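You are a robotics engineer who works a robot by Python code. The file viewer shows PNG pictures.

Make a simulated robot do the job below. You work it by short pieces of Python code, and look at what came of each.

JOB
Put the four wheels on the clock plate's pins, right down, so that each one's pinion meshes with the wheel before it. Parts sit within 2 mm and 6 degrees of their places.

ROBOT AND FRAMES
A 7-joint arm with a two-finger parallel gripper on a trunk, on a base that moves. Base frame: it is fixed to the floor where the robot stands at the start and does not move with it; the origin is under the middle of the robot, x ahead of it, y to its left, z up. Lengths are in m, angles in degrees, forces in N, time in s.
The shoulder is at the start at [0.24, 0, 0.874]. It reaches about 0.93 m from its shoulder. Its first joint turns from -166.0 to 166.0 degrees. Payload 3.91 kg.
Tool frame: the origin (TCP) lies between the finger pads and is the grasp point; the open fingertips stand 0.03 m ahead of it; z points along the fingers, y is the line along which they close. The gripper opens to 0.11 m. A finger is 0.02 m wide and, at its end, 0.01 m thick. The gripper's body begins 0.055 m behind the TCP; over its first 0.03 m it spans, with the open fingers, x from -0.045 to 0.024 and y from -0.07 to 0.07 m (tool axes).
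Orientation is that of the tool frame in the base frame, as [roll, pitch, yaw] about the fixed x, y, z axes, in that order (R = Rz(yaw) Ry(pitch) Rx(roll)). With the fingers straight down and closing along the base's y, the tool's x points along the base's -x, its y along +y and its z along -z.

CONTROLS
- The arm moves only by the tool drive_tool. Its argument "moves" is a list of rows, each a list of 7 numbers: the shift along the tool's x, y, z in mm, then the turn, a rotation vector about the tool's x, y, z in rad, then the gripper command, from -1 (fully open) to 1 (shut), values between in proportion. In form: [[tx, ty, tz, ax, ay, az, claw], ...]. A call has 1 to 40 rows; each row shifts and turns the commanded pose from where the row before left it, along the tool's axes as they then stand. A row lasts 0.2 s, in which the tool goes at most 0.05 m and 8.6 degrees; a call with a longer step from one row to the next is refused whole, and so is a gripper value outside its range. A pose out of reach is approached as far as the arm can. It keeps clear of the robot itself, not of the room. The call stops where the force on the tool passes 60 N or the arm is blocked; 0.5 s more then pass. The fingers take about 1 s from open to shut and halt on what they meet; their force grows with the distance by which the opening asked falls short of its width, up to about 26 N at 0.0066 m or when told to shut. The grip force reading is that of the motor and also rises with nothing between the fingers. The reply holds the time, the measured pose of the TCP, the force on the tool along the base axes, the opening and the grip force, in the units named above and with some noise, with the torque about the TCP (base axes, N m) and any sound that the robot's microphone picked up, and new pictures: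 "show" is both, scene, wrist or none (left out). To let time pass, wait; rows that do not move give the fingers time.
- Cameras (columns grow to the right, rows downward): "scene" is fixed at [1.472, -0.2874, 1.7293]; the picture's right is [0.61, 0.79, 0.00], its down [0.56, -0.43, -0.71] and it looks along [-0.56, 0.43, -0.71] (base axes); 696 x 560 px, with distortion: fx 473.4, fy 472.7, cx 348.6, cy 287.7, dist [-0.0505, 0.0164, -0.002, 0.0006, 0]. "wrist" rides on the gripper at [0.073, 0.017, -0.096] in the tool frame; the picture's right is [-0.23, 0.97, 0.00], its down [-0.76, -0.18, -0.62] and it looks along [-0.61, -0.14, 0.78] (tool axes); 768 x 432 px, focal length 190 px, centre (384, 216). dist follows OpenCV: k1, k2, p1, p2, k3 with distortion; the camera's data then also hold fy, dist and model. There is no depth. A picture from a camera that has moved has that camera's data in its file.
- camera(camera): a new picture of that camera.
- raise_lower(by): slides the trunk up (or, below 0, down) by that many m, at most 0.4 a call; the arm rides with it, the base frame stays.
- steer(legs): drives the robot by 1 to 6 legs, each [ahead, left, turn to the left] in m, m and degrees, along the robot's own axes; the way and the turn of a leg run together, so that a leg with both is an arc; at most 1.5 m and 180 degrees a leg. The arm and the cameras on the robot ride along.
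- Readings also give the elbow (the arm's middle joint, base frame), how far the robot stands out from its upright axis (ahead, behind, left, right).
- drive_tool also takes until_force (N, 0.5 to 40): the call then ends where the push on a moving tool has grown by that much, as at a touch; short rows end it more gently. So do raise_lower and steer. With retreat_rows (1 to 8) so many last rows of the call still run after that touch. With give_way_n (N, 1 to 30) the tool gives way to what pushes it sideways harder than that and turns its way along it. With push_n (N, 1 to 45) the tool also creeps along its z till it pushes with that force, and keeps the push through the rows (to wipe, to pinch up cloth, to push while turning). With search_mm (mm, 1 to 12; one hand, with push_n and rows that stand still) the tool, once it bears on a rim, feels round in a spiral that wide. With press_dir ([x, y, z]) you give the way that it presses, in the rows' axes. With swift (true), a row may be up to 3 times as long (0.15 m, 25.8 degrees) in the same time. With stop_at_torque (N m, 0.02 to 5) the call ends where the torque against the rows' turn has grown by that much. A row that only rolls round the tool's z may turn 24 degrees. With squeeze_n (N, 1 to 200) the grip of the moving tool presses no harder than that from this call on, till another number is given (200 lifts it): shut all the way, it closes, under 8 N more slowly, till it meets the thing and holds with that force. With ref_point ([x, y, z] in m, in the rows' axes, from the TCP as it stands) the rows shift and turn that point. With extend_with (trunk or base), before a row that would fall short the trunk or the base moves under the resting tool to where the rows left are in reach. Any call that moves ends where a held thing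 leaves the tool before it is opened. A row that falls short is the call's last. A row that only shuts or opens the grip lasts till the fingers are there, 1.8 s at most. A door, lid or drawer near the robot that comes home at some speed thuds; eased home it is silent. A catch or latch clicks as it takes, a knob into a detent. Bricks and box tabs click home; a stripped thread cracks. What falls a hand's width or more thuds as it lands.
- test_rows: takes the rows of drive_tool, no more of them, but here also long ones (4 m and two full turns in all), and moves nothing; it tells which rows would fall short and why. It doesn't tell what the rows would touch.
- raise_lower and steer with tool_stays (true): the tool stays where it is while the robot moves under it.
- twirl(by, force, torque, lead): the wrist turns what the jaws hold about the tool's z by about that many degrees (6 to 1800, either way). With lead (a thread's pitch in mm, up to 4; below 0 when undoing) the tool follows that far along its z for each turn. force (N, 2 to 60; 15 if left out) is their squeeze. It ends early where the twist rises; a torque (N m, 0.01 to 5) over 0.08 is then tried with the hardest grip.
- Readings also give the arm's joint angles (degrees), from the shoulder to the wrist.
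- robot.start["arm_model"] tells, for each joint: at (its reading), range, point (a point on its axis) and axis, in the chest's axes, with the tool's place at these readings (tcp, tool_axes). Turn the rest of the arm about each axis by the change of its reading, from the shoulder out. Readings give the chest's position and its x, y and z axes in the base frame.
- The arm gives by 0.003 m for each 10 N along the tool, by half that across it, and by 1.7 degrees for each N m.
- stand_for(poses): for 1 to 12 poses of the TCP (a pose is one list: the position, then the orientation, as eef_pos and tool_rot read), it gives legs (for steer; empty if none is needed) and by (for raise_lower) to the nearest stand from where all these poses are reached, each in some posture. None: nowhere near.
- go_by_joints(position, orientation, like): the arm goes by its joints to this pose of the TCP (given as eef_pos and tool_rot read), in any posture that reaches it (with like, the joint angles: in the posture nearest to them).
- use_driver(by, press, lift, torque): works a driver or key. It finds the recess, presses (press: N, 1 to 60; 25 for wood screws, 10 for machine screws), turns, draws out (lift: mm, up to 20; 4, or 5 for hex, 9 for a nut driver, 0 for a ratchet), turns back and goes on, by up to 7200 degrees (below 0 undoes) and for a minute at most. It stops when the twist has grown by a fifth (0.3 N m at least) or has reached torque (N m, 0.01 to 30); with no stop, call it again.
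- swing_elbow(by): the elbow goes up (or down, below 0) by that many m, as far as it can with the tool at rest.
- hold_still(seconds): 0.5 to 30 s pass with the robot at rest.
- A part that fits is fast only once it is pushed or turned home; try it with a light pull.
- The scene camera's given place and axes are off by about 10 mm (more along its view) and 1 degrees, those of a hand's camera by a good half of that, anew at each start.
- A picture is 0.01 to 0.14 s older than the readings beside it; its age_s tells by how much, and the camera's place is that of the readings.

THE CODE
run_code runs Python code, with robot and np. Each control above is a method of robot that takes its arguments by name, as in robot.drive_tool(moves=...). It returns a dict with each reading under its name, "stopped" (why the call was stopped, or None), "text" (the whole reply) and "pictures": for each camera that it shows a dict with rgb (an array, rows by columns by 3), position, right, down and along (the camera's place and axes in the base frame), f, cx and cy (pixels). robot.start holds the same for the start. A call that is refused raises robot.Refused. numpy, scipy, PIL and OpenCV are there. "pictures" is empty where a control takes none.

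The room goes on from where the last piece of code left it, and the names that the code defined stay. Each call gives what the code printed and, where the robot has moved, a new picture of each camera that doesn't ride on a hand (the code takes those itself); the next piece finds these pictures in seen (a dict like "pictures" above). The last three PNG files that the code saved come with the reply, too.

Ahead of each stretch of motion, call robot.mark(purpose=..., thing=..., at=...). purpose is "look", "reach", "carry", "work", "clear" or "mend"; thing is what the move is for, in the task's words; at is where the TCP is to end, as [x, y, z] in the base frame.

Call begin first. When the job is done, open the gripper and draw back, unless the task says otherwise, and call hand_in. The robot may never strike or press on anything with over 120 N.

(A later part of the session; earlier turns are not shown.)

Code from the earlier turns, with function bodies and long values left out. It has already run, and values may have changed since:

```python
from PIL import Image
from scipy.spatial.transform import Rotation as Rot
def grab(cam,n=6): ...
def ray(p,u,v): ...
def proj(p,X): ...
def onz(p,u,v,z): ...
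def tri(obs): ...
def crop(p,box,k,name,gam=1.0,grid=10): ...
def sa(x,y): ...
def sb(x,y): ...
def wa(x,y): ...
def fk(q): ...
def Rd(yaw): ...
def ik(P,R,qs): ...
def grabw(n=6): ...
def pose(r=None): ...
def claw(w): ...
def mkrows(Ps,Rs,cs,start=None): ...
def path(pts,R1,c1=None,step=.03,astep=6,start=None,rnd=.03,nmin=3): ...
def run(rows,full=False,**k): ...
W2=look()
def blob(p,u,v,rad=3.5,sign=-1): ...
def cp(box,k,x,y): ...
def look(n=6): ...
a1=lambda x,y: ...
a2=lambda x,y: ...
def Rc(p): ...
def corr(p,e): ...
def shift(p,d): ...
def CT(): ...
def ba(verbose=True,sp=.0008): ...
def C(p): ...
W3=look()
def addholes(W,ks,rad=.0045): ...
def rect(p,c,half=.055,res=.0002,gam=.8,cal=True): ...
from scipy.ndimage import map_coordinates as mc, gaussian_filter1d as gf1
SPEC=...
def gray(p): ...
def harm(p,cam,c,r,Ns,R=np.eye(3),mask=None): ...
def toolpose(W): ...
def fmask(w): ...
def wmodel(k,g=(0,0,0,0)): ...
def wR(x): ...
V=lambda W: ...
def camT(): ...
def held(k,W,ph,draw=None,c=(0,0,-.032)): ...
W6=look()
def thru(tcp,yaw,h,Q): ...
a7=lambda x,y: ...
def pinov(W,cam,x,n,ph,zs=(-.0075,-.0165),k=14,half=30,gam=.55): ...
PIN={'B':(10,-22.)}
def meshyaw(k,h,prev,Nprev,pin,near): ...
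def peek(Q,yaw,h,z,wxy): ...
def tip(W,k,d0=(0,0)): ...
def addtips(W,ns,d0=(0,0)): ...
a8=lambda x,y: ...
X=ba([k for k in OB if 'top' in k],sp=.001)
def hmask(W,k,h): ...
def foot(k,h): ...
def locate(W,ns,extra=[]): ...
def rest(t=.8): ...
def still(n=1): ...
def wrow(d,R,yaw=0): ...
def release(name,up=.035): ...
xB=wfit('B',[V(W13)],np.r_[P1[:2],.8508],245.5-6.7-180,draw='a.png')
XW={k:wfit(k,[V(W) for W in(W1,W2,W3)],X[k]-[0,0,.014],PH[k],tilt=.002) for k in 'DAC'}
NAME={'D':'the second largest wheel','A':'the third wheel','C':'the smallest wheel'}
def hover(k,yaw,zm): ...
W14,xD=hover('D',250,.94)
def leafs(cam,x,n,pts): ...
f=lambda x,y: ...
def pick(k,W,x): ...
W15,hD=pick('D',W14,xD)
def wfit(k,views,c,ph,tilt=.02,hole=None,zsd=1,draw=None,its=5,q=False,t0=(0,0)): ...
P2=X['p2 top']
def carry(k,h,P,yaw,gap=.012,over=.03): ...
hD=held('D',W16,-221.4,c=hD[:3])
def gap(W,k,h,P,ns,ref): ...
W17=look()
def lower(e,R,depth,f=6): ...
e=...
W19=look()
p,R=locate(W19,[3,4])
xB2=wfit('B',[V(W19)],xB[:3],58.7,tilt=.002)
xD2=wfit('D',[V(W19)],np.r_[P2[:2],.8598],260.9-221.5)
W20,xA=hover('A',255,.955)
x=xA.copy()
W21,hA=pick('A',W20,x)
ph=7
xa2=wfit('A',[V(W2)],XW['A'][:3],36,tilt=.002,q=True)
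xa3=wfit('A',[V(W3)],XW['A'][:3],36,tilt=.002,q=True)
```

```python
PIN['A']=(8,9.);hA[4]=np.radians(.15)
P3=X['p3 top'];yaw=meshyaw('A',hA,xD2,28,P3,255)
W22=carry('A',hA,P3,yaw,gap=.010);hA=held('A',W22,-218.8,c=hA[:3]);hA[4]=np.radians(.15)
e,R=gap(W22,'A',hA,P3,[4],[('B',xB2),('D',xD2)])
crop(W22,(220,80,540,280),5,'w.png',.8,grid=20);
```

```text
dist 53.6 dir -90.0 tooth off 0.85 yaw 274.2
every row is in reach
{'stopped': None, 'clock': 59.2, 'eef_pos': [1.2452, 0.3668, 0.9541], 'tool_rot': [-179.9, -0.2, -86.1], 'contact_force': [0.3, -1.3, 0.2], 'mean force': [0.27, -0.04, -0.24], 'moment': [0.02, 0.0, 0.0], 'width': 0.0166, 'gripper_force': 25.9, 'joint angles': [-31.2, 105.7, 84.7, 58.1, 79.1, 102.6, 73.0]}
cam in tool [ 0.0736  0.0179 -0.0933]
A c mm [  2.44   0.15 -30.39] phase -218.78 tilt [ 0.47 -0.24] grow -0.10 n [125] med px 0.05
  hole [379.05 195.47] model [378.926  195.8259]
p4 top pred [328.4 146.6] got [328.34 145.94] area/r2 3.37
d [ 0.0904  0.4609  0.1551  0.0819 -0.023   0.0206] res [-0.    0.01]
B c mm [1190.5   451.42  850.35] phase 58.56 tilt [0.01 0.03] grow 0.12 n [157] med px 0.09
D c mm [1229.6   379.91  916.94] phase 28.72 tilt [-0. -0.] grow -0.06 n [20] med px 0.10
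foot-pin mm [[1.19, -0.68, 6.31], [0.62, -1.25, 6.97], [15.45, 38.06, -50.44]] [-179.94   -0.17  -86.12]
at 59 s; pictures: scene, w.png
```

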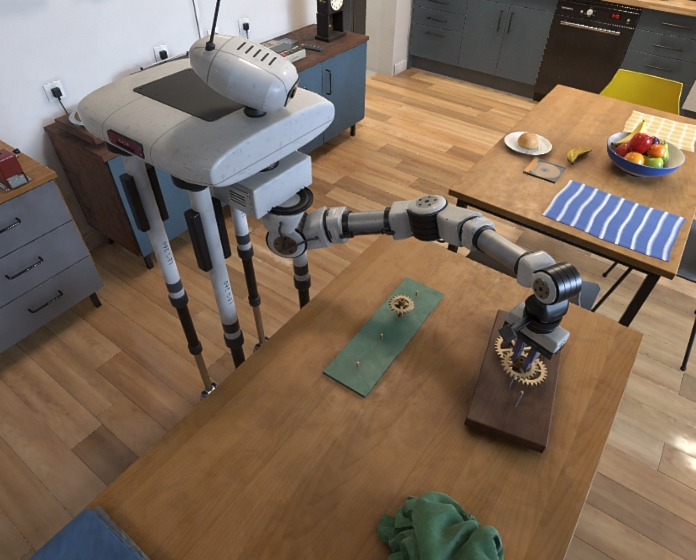

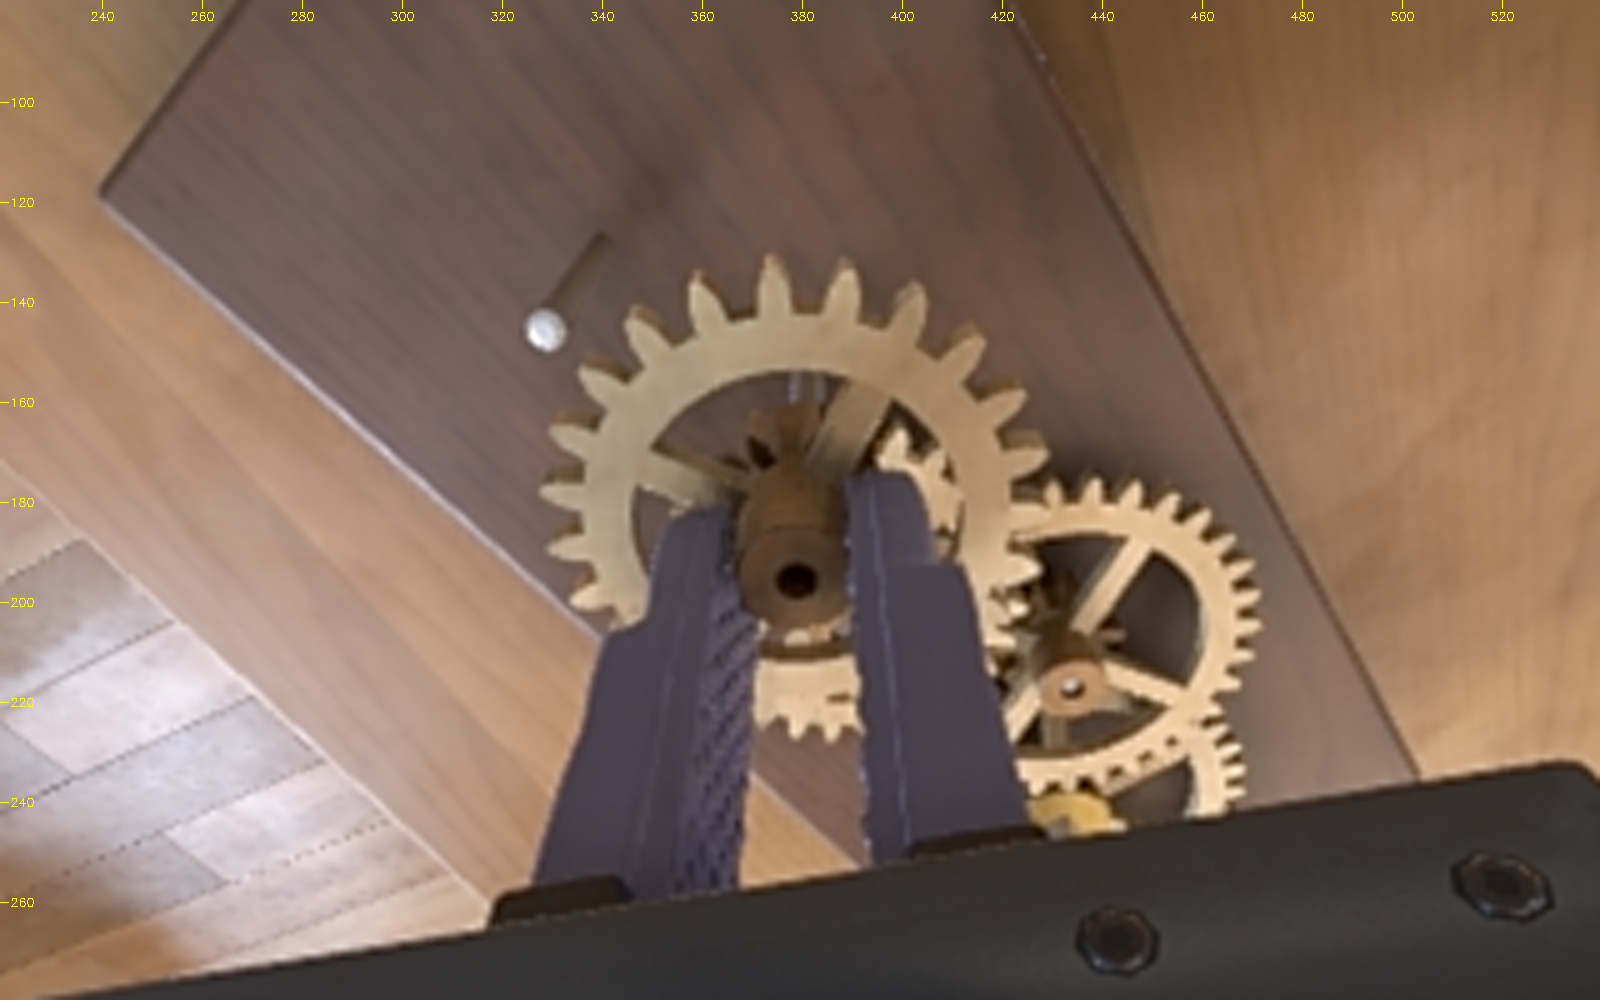

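```python
e=np.array([.9,-.95,6.6])
run([wrow(np.r_[-e[:2],-(e[2]-3.2)]*f_,R,.3*f_) for f_ in(.5,.5)]+still(2));W23=look()
e,R=gap(W23,'A',hA,P3,[4],[('B',xB2)])
if np.hypot(*e[:2])<1.5:
    W24=lower(e,R,(P3[2]-.8323)*1000);h=held('A',W24,-218.8,c=hA[:3]);e,R=gap(W24,'A',h,np.r_[P3[:2],.8323],[4],[])
    crop(W24,(220,80,540,280),5,'w.png',.8,grid=20);
```

```text
{'stopped': None, 'clock': 60.1, 'eef_pos': [1.2445, 0.3662, 0.9507], 'tool_rot': [-179.9, -0.1, -85.5], 'contact_force': [0.5, 0.5, -0.3], 'mean force': [-0.03, 0.27, -0.12], 'moment': [-0.01, 0.01, 0.03], 'width': 0.0166, 'gripper_force': 25.9, 'joint angles': [-31.4, 105.4, 84.8, 58.6, 79.2, 102.2, 72.4]}
cam in tool [ 0.0731  0.017  -0.0937]
p4 top pred [327.6 148.3] got [327.07 147.58] area/r2 2.91
d [-0.2372  0.5882  0.0857  0.0976  0.0333  0.0419] res [0.01 0.01]
B c mm [1190.    450.84  850.45] phase 58.53 tilt [-0.01  0.03] grow 0.12 n [153] med px 0.10
foot-pin mm [[0.58, -1.2, 2.92], [0.5, -1.21, 3.48]] [-179.99   -0.28  -85.63]
{'stopped': "stopped in row 6: the force on the tool changed by as much as was asked; the commanded pose now lies on the row's line, as far along as the tool got", 'clock': 61.9, 'eef_pos': [1.2438, 0.3677, 0.9439], 'tool_rot': [-180.0, -0.2, -85.4], 'contact_force': [-0.5, -1.0, 0.0], 'moment': [-0.05, 0.02, -0.03], 'width': 0.0166, 'gripper_force': 26.2, 'joint angles': [-31.9, 105.0, 85.0, 59.2, 79.3, 101.8, 72.2]}
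[1.2438, 0.3677, 0.944] [-180.0, -0.2, -85.4] [0.1, -0.7, -0.5] [-31.9, 105.0, 85.0, 59.2, 79.3, 101.8, 72.3]
cam in tool [ 0.0715  0.0188 -0.0968]
A c mm [  2.7    0.1  -30.28] phase -218.92 tilt [ 0.03 -1.66] grow -0.10 n [132] med px 0.05
  hole [379.01 195.69] model [378.8781 196.0233]
p4 top pred [323.1 147.5] got [323.7  147.52] area/r2 2.86
d [ 0.3913 -0.0915  0.1112 -0.0093 -0.0664 -0.0218] res [-0.01  0.  ]
foot-pin mm [[-0.44, -0.57, 44.92]] [179.98  -0.21 -85.53]
at 62 s; pictures: scene, w.png
```

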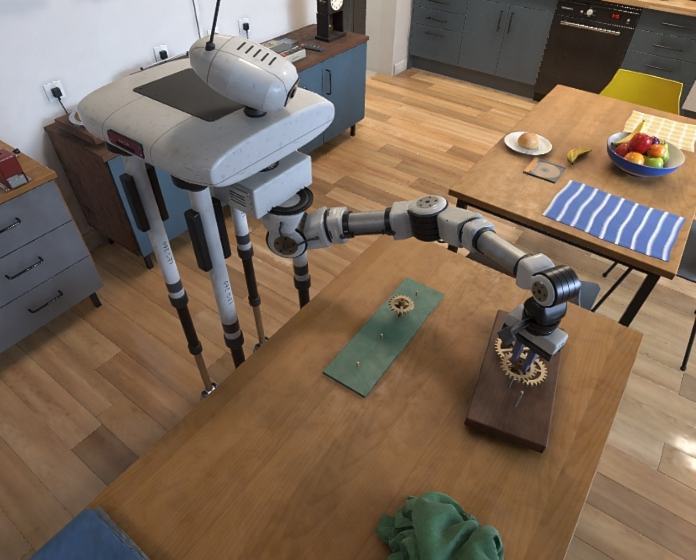

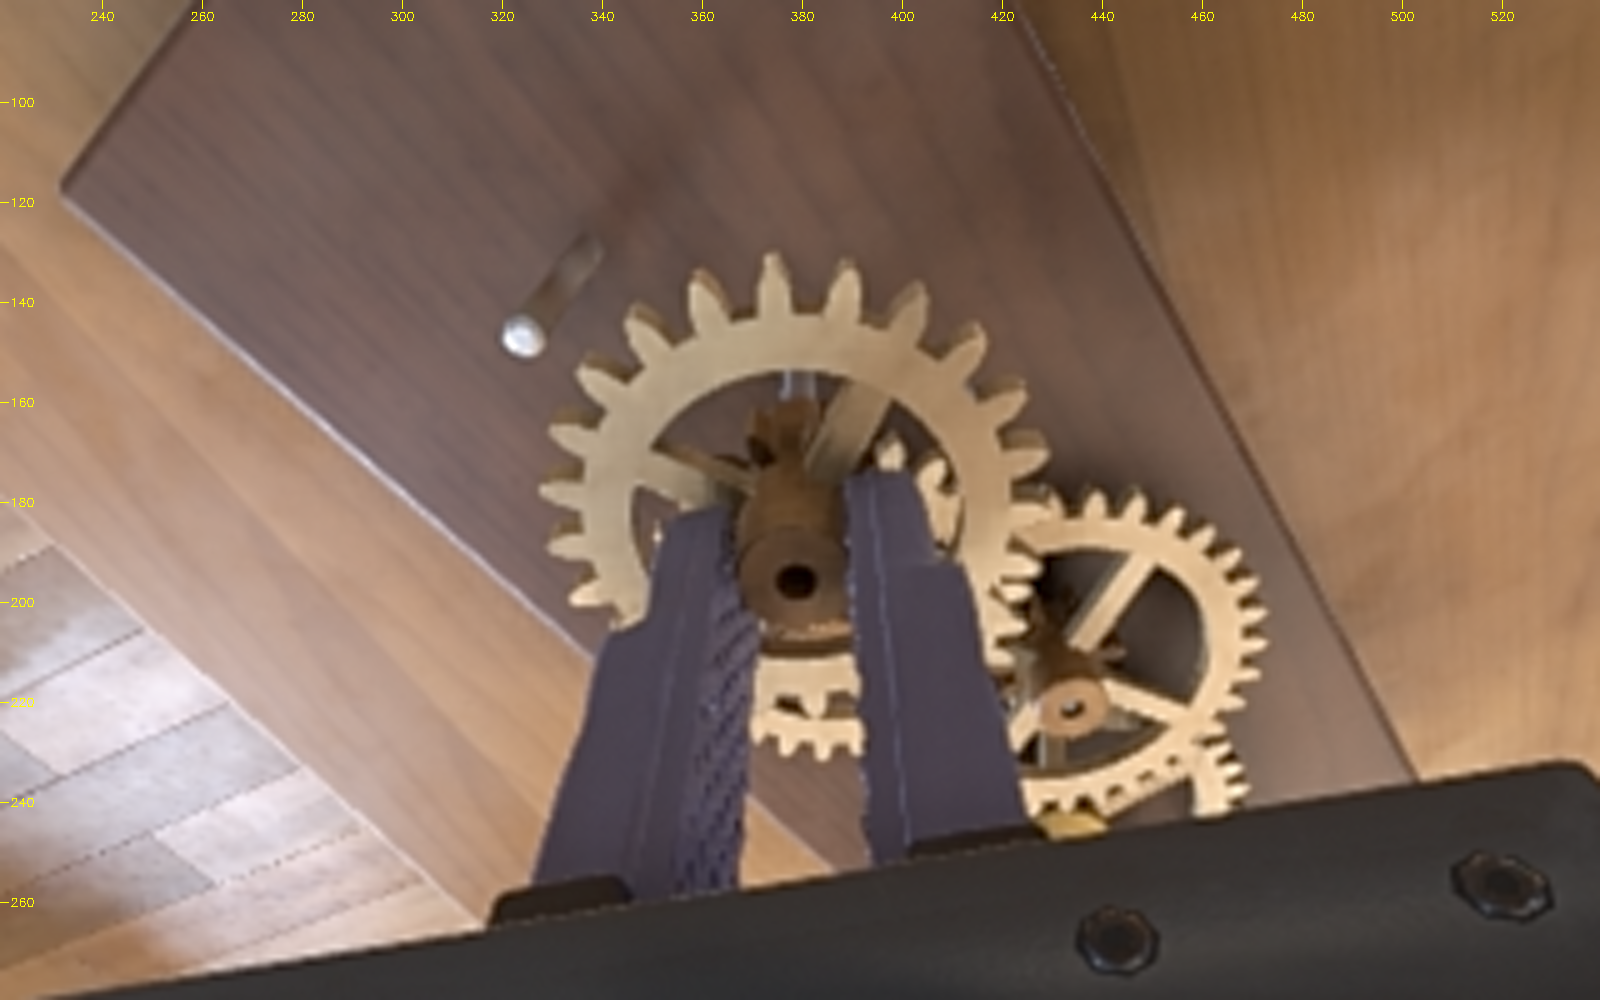

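```python
rows=[wrow([.1,-.6,-1.5],R),wrow([0,-.5,-1.5],R)]+[wrow([0,0,-d],R) for d in[2,2.5,3,3,3,3,3,3,3,3,2,2,2,2,2,1.5,1.5,1.5,1.5]]
run(rows,until_force=6);rest(.5);W25=look();h=held('A',W25,-218.8,c=hA[:3]);e,R=gap(W25,'A',h,np.r_[P3[:2],.8323],[4],[])
crop(W25,(220,80,540,280),5,'w.png',.8,grid=20);
```

```text
{'stopped': None, 'clock': 67.0, 'eef_pos': [1.2436, 0.3661, 0.8993], 'tool_rot': [-179.9, -0.2, -85.5], 'contact_force': [0.1, -2.4, 4.7], 'moment': [-0.02, -0.02, -0.01], 'width': 0.0166, 'gripper_force': 26.0, 'joint angles': [-33.4, 101.6, 86.6, 63.2, 80.9, 98.1, 70.6]}
[1.2436, 0.3662, 0.8993] [-179.9, -0.3, -85.6] [0.4, -1.8, 4.3] [-33.4, 101.6, 86.5, 63.3, 80.9, 98.1, 70.6]
cam in tool [ 0.0728  0.017  -0.0967]
A c mm [  2.52   0.08 -30.33] phase -218.66 tilt [-0.18 -0.68] grow -0.08 n [132] med px 0.09
  hole [379.35 195.92] model [378.8192 195.935 ]
p4 top pred [308.  174.4] got [307.02 173.12] area/r2 2.45
d [-0.342   0.8248  0.1619  0.0976  0.0287  0.0599] res [0.01 0.02]
foot-pin mm [[-0.53, -1.0, 0.19]] [-179.85   -0.29  -85.59]
at 67 s; pictures: scene, w.png
```

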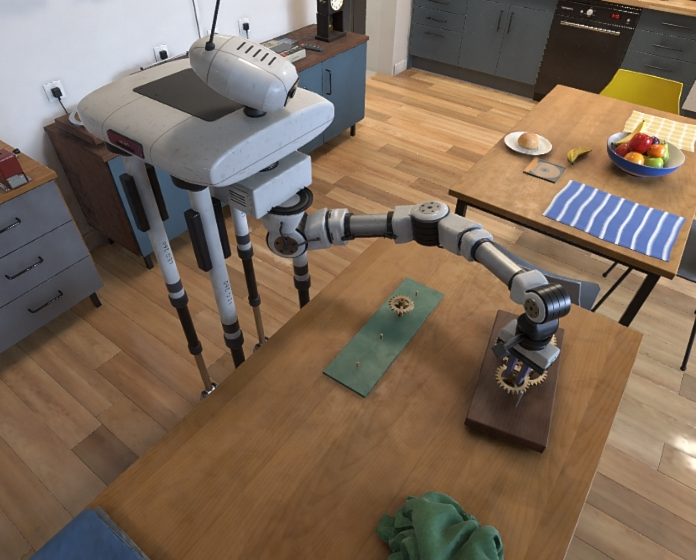

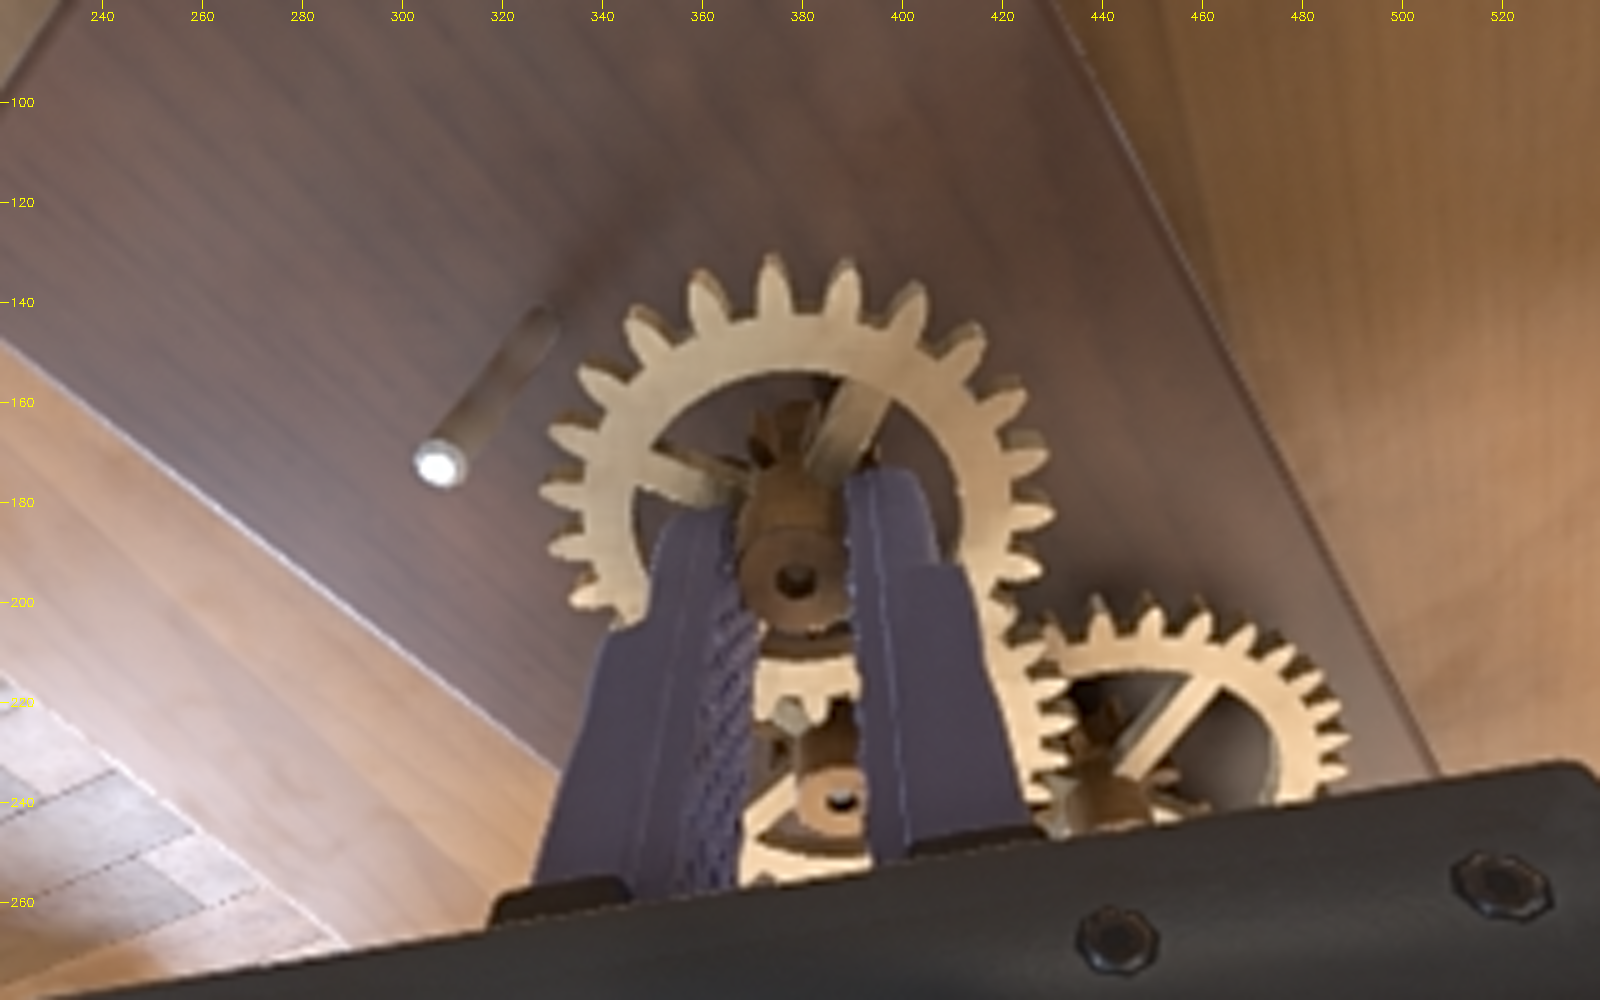

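```python
release(NAME['A']); W26=look()
p,R=locate(W26,[4])
xB3=wfit('B',[V(W26)],xB2[:3],58.7,tilt=.002)
xA3=wfit('A',[V(W26)],np.r_[P3[:2],.8688],274.4-218.7)
crop(W26,(220,80,540,280),5,'a.png',.8,grid=20);
W27,xC=hover('C',275,.96)
crop(W27,(310,110,450,240),10,'w.png',.7,grid=20);
Image.fromarray(np.hstack([rect(W27,xC[:3],.036,.0001),rect(W2,XW['C'][:3],.036,.0001)])).save('b.png')
```

```text
{'stopped': None, 'clock': 69.5, 'eef_pos': [1.2411, 0.3678, 0.9338], 'tool_rot': [-179.9, -0.3, -85.6], 'contact_force': [1.2, 0.2, -0.6], 'moment': [-0.01, 0.01, 0.02], 'width': 0.0357, 'gripper_force': 0.0, 'joint angles': [-32.5, 104.2, 85.3, 60.7, 79.5, 100.8, 71.7]}
cam in tool [ 0.0722  0.0158 -0.0953]
p4 top pred [318.3 153. ] got [319.77 152.52] area/r2 2.60
d [ 1.0426  0.0617  0.4161  0.0267 -0.1728 -0.0413] res [-0.03  0.01]
B c mm [1189.9   451.3   850.89] phase 58.71 tilt [0.05 0.05] grow 0.09 n [114] med px 0.10
A c mm [1243.31  364.27  869.17] phase 55.57 tilt [-0.06 -0.03] grow -0.02 n [208] med px 0.10
every row is in reach
{'stopped': None, 'clock': 72.6, 'eef_pos': [0.9197, 0.3296, 0.9037], 'tool_rot': [179.7, 0.3, -85.0], 'contact_force': [-0.7, -0.1, -0.8], 'mean force': [0.02, 0.17, -0.22], 'moment': [0.0, 0.01, 0.01], 'width': 0.0357, 'gripper_force': 0.2, 'joint angles': [-80.2, 100.2, 69.5, 133.5, 68.3, 97.8, 44.2]}
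cam in tool [ 0.0736  0.0177 -0.0949]
C c mm [917.64 329.24 851.9 ] phase 48.05 tilt [-0.05  0.06] grow -0.14 n [56] med px 0.09
wheel in tool [-0.4206  1.1759 50.5645]
at 73 s; pictures: scene, a.png, w.png, b.png
```

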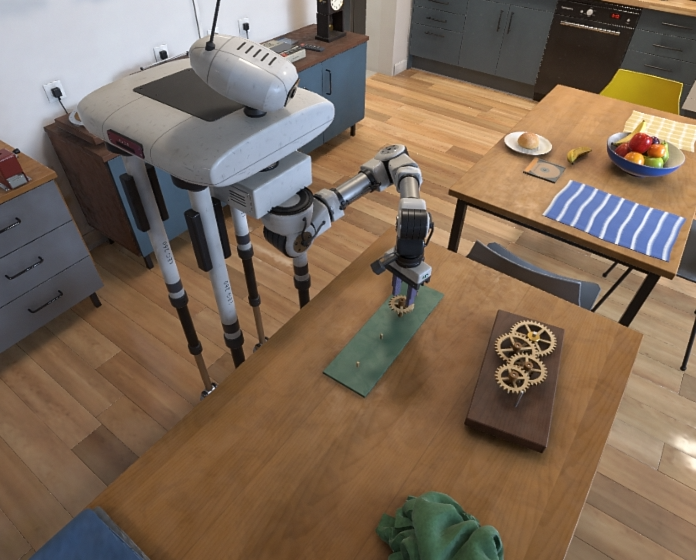

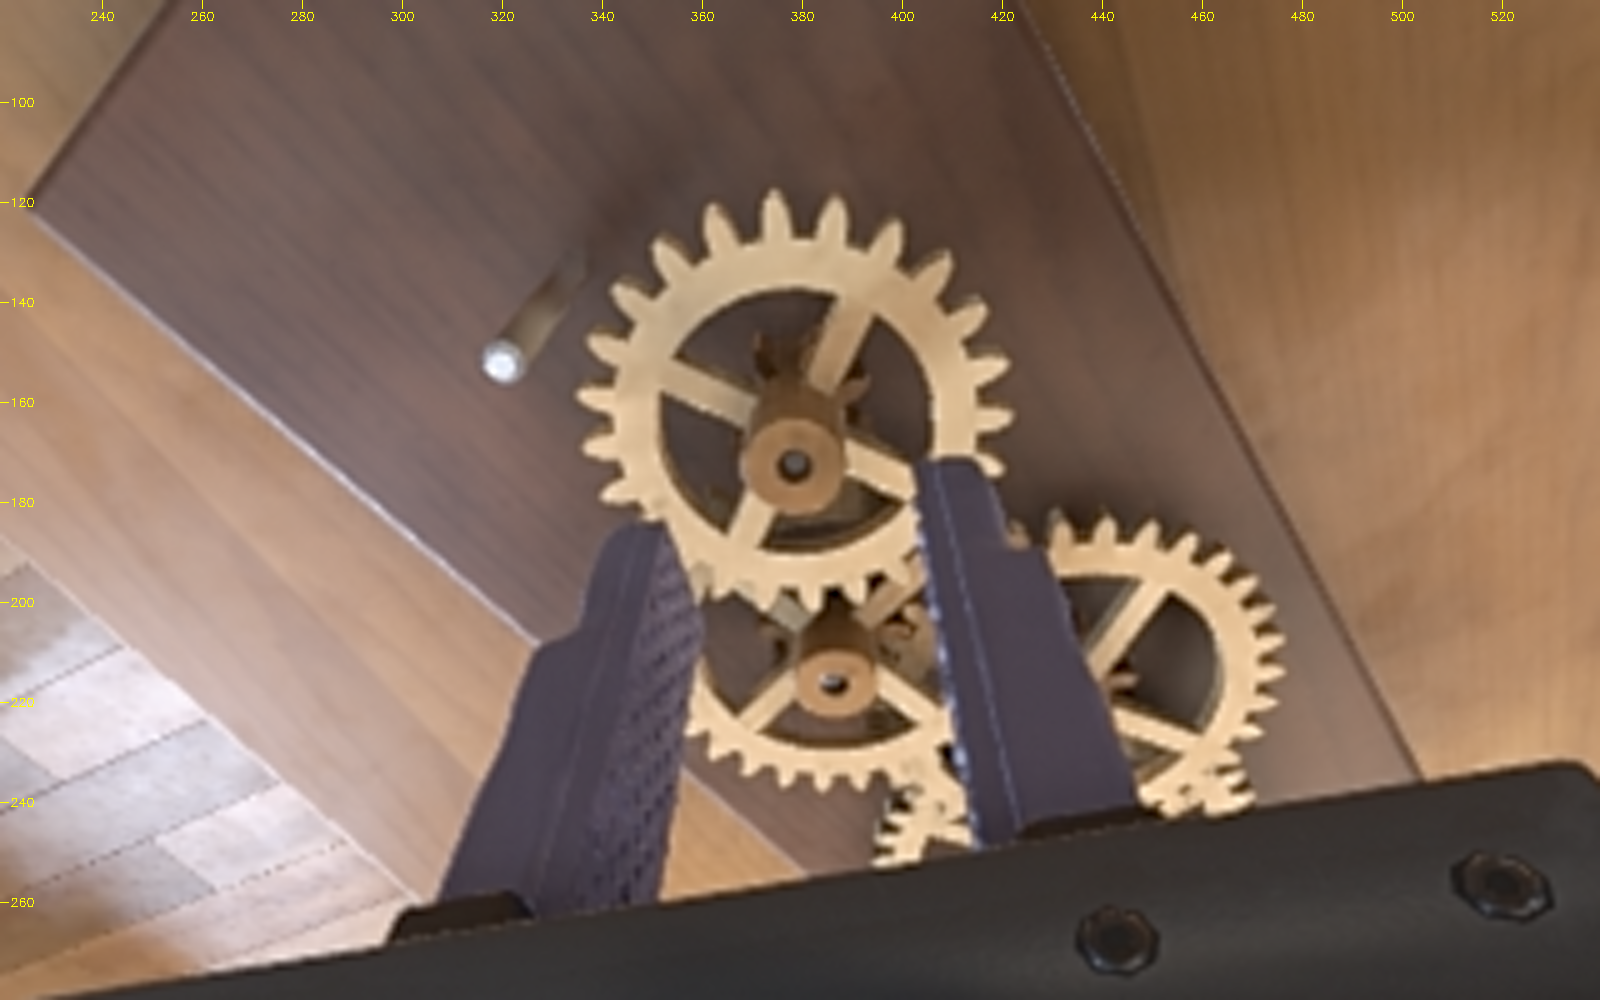

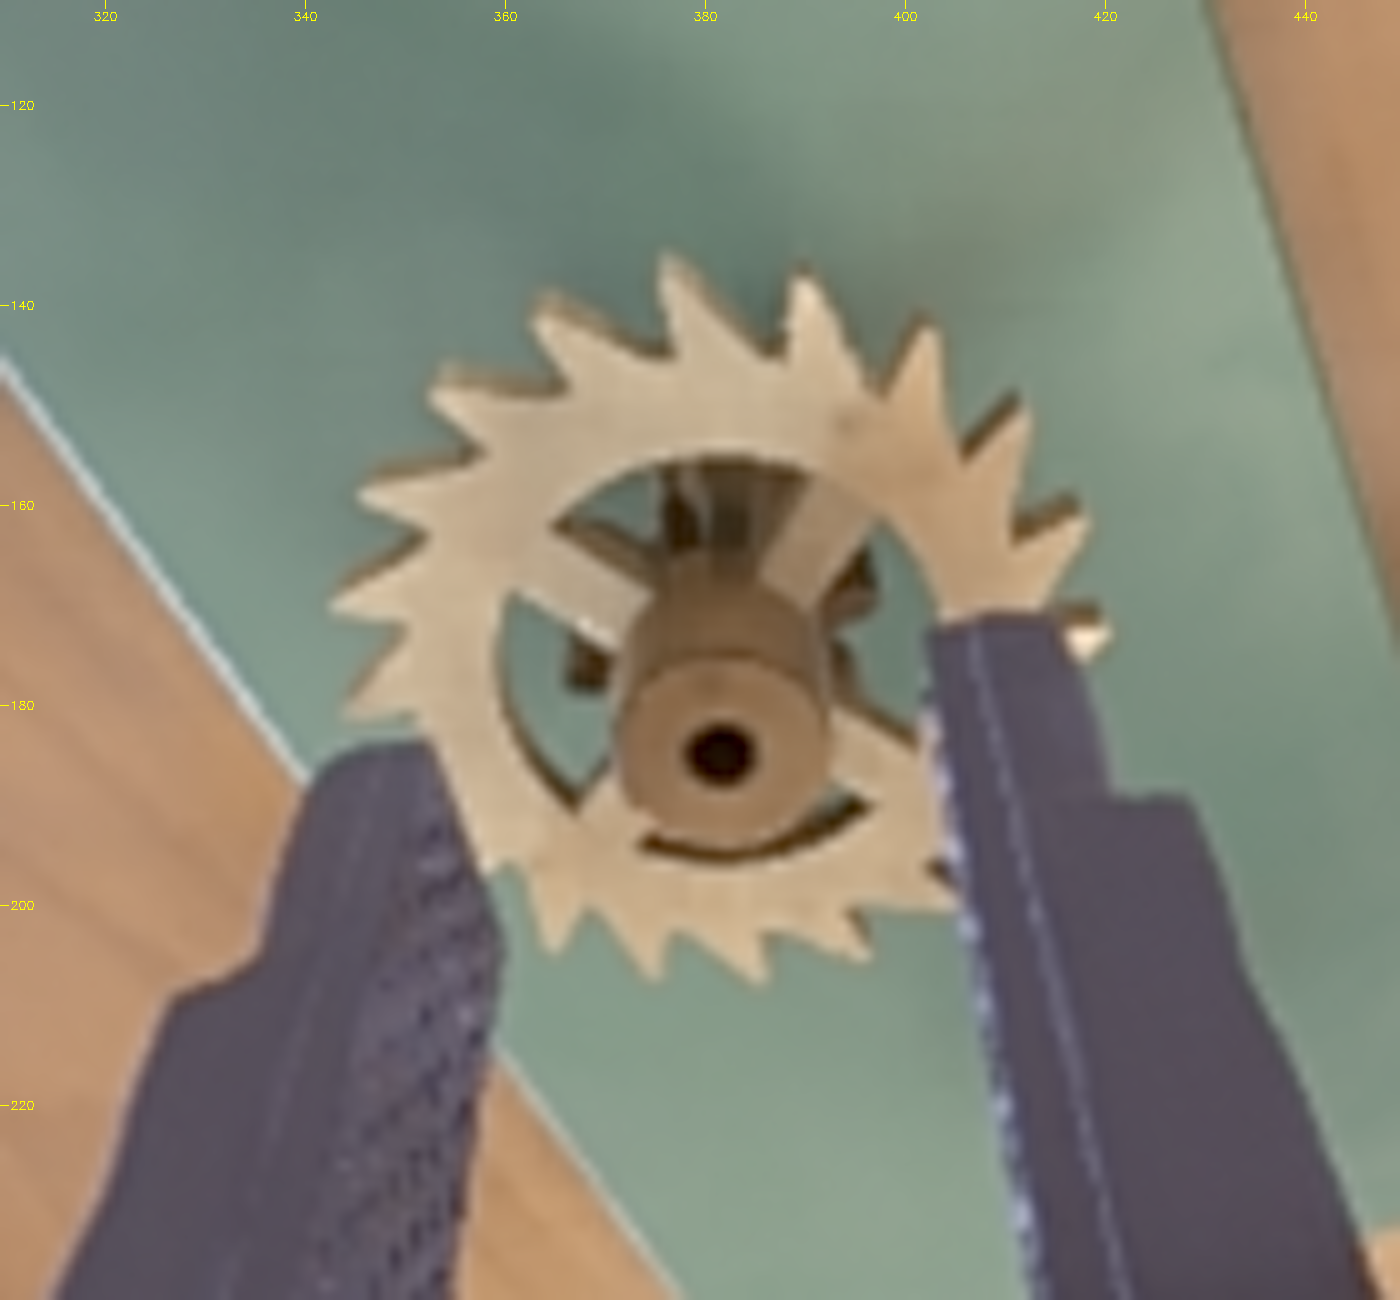

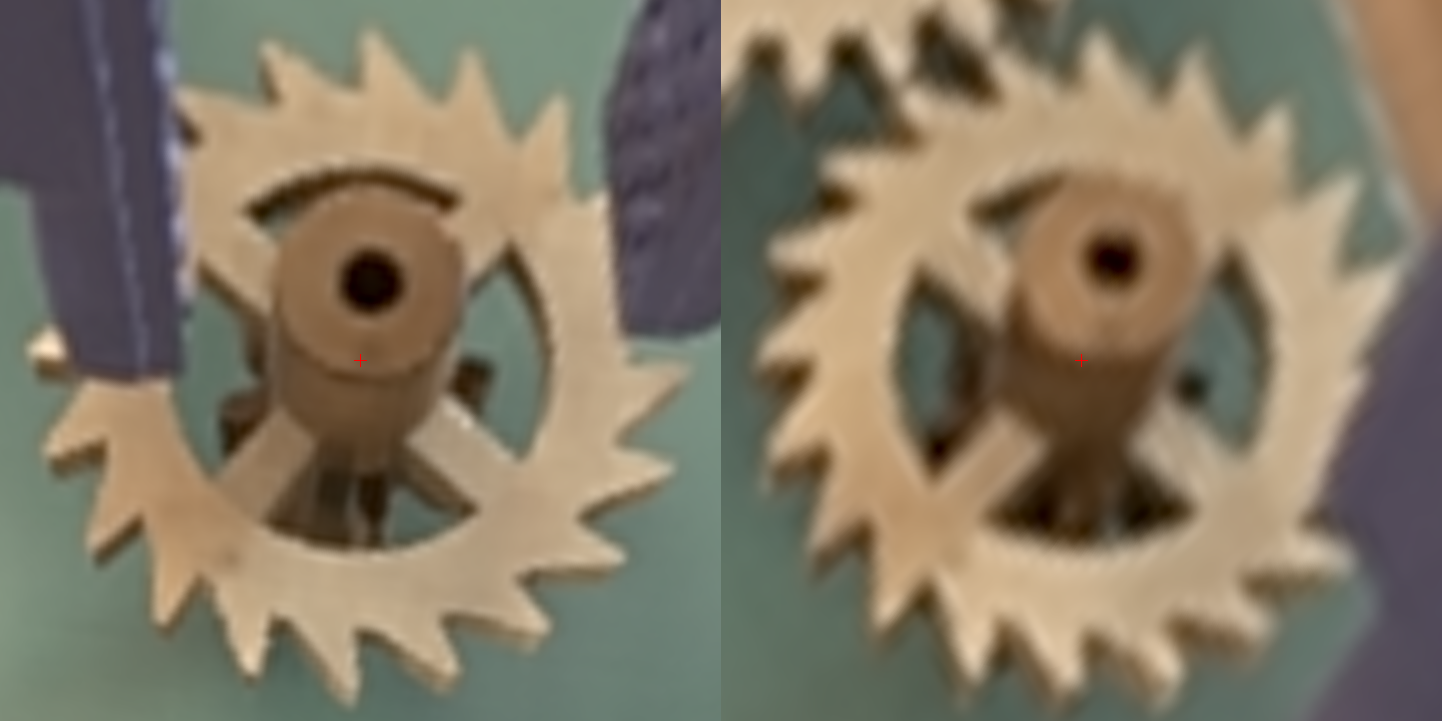

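```python
cam=C(W27);m=fmask(W27['w']);ED=[]
for r_ in(.028,.0295,.031):
    da=np.arange(0,18,.1);A_=xC[3]+np.radians(da[None]+18*np.arange(20)[:,None]).ravel()
    uv=proj(cam,xC[:3]+r_*np.c_[np.cos(A_),np.sin(A_),0*A_]);g=mc(gray(W27),[uv[:,1],uv[:,0]],order=3).reshape(20,-1);ok=(mc(m,[uv[:,1],uv[:,0]],order=0).reshape(20,-1)>0).all(1)
    d=gf1(g[ok].mean(0),4,order=1,mode='wrap');ED.append((r_,da[d.argmax()],da[d.argmin()]))
ED=np.array(ED);ED[:,1:]=ED[1,1:]+(ED[:,1:]-ED[1,1:]+9)%18-9;print(ED)
_wm=wmodel
def wmodel(k):
    P,Nn,T=_wm(k)
    if k!='C':return P,Nn,T
    P=list(P);Nn=list(Nn);T=list(T)
    for i in range(20):
        for col,sg in((1,-1),(2,1)):
            a=np.radians(ED[:,col]+18*i);Q=np.c_[ED[:,0]*np.cos(a),ED[:,0]*np.sin(a),0*a];t=Q[2]-Q[0];nn=sg*np.cross([0,0,1],t/np.linalg.norm(t))
            for q_ in Q:P.append(q_-nn*SPEC['C']['g'][2]);Nn.append(nn);T.append(2)
    return np.array(P),np.array(Nn),np.array(T)
xC=wfit('C',[V(W27)],xC[:3],48.05,tilt=.003)
f=lambda x,y:cp((310,110),10,x,y)
leafs(cam,xC,8,[(f(563,683),-.006),(f(878,600),-.006),(f(567,635),-.016)])
W6['d']=np.zeros(6);ims=[];ph=5
for W,k_,hf in((W27,15,24),(W14,6,60),(W15,6,60),(W3,10,36)):
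    x=wfit('C',[V(W)],XW['C'][:3] if W is not W27 else xC[:3],48.05,tilt=.003,its=7)
    if W in (W14,W15) if False else (W is W14 or W is W15): k_,hf=9,40
    ims.append(pinov(W,C(W),x,8,ph,(-.006,-.016),k=k_,half=hf))
Image.fromarray(np.vstack([np.hstack(ims[:2]),np.hstack(ims[2:])])).save('a.png')
```

```text
[[ 0.028  11.9     5.1   ]
 [ 0.0295 15.7     5.3   ]
 [ 0.031  18.1     5.5   ]]
C c mm [917.57 328.94 852.6 ] phase 48.18 tilt [-0.03 -0.02] grow -0.08 n [135] med px 0.10
r 14.5 phase 3.7
r 14.3 phase 5.1
r 14.8 phase 4.0
C c mm [917.57 328.95 852.59] phase 48.17 tilt [-0.03 -0.03] grow -0.08 n [135] med px 0.09
C c mm [917.74 331.08 851.46] phase 47.93 tilt [0.09 0.12] grow -0.12 n [192] med px 0.10
C c mm [916.31 329.47 851.59] phase 48.14 tilt [0.04 0.14] grow -0.09 n [195] med px 0.10
C c mm [918.25 332.54 851.17] phase 48.09 tilt [-0.01 -0.07] grow 0.03 n [95] med px 0.09
at 73 s; pictures: a.png
```

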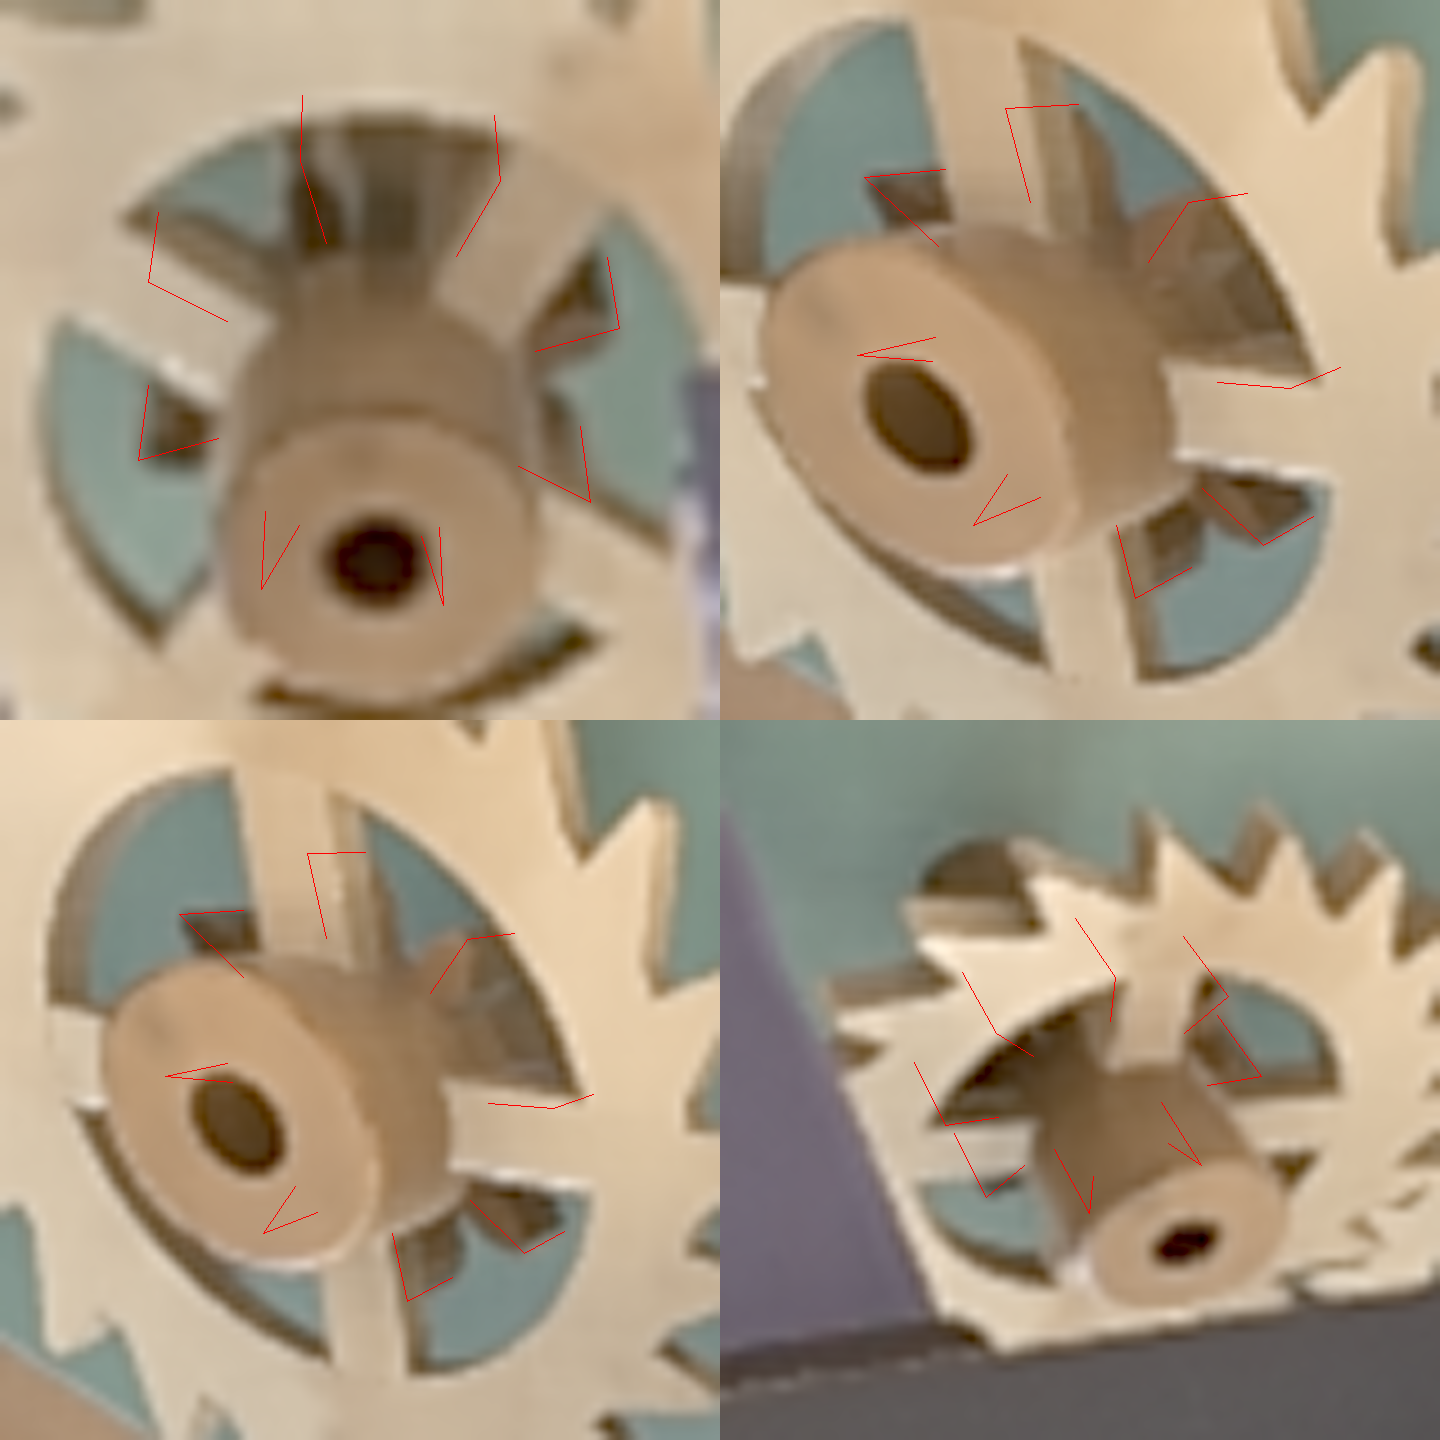

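```python
PIN['C']=(8,5.)
x=xC.copy();x[2]-=.0008
W28,hC=pick('C',W27,x);assert abs(hC[4:6]).max()<.04 and np.hypot(*hC[:2])<.005
P4=X['p4 top']+[-.00055,-.0006,0];yaw=meshyaw('C',hC,xA3,24,P4,272)
hC[4]=np.radians(.1)
W29=carry('C',hC,P4,yaw,gap=.011);hC=held('C',W29,np.degrees(hC[3]),c=hC[:3])
e,R=gap(W29,'C',hC,P4,[],[('A',xA3),('D',xD2),('B',xB3)]) if False else (None,None)
def gap2(W,k,h,P,ref):
    W['d']=np.zeros(6);W['d'][:3]=.5*(W['T'][0]+[-.0007,-.0003,-.001]-toolpose(W)[0]);p,R=toolpose(W);e=(p+R@foot(k,h)-P)*1000;es=[]
    for kk,xx in ref:
        x=wfit(kk,[(W,C(W),hmask(W,k,h))],xx[:3],np.degrees(xx[3]),tilt=.002,zsd=.002);es.append(e-(x[:3]-xx[:3])*1000)
    print('raw',e,'foot-pin mm',np.round(es,2).tolist(),Rot.from_matrix(R).as_euler('xyz',degrees=True).round(2));return es[0],R
e,R=gap2(W29,'C',hC,P4,[('A',xA3),('B',xB3)])
crop(W29,(280,100,520,270),6,'w.png',.8,grid=20);
```

```text
{'stopped': None, 'clock': 74.5, 'eef_pos': [0.918, 0.3319, 0.885], 'tool_rot': [-180.0, -0.2, -85.0], 'contact_force': [-1.3, 1.1, 0.3], 'moment': [-0.02, -0.02, -0.04], 'width': 0.0171, 'gripper_force': 25.7, 'joint angles': [-81.0, 98.6, 71.8, 134.9, 71.0, 96.4, 44.5]}
{'stopped': None, 'clock': 75.9, 'eef_pos': [0.9202, 0.3318, 0.924], 'tool_rot': [-180.0, -0.2, -85.0], 'contact_force': [0.1, -0.3, -0.3], 'moment': [-0.02, 0.0, 0.0], 'width': 0.0171, 'gripper_force': 25.4, 'joint angles': [-80.4, 101.2, 66.6, 131.8, 65.8, 99.2, 45.1]}
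cam in tool [ 0.0716  0.0171 -0.0951]
C c mm [  1.87  -0.03 -31.84] phase -226.84 tilt [-0.42  0.03] grow -0.13 n [89] med px 0.10
  hole [378.99 195.09] model [379.0634 195.3354]
dist 48.0 dir -33.0 tooth off -1.43 yaw 260.6
every row is in reach
{'stopped': None, 'clock': 79.8, 'eef_pos': [1.2827, 0.3404, 0.9765], 'tool_rot': [-180.0, 0.3, -99.4], 'contact_force': [-0.2, 0.1, -0.6], 'mean force': [-0.21, 0.55, -0.43], 'moment': [-0.04, 0.0, 0.0], 'width': 0.0171, 'gripper_force': 25.7, 'joint angles': [-19.4, 108.0, 88.6, 41.1, 79.2, 104.4, 92.0]}
cam in tool [ 0.072   0.017  -0.0958]
C c mm [  1.89  -0.09 -31.82] phase -226.64 tilt [-1.   0.1] grow -0.10 n [85] med px 0.10
  hole [378.83 195.05] model [378.9422 195.3385]
A c mm [1243.35  364.23  868.81] phase 55.76 tilt [-0.   -0.01] grow 0.08 n [152] med px 0.09
B c mm [1189.93  450.86  850.94] phase 58.73 tilt [0.02 0.05] grow 0.13 n [271] med px 0.10
raw [-2.2945  1.4188 10.7276] foot-pin mm [[-2.34, 1.46, 11.08], [-2.32, 1.86, 10.67]] [179.98   0.32 -99.41]
at 80 s; pictures: scene, w.png
```

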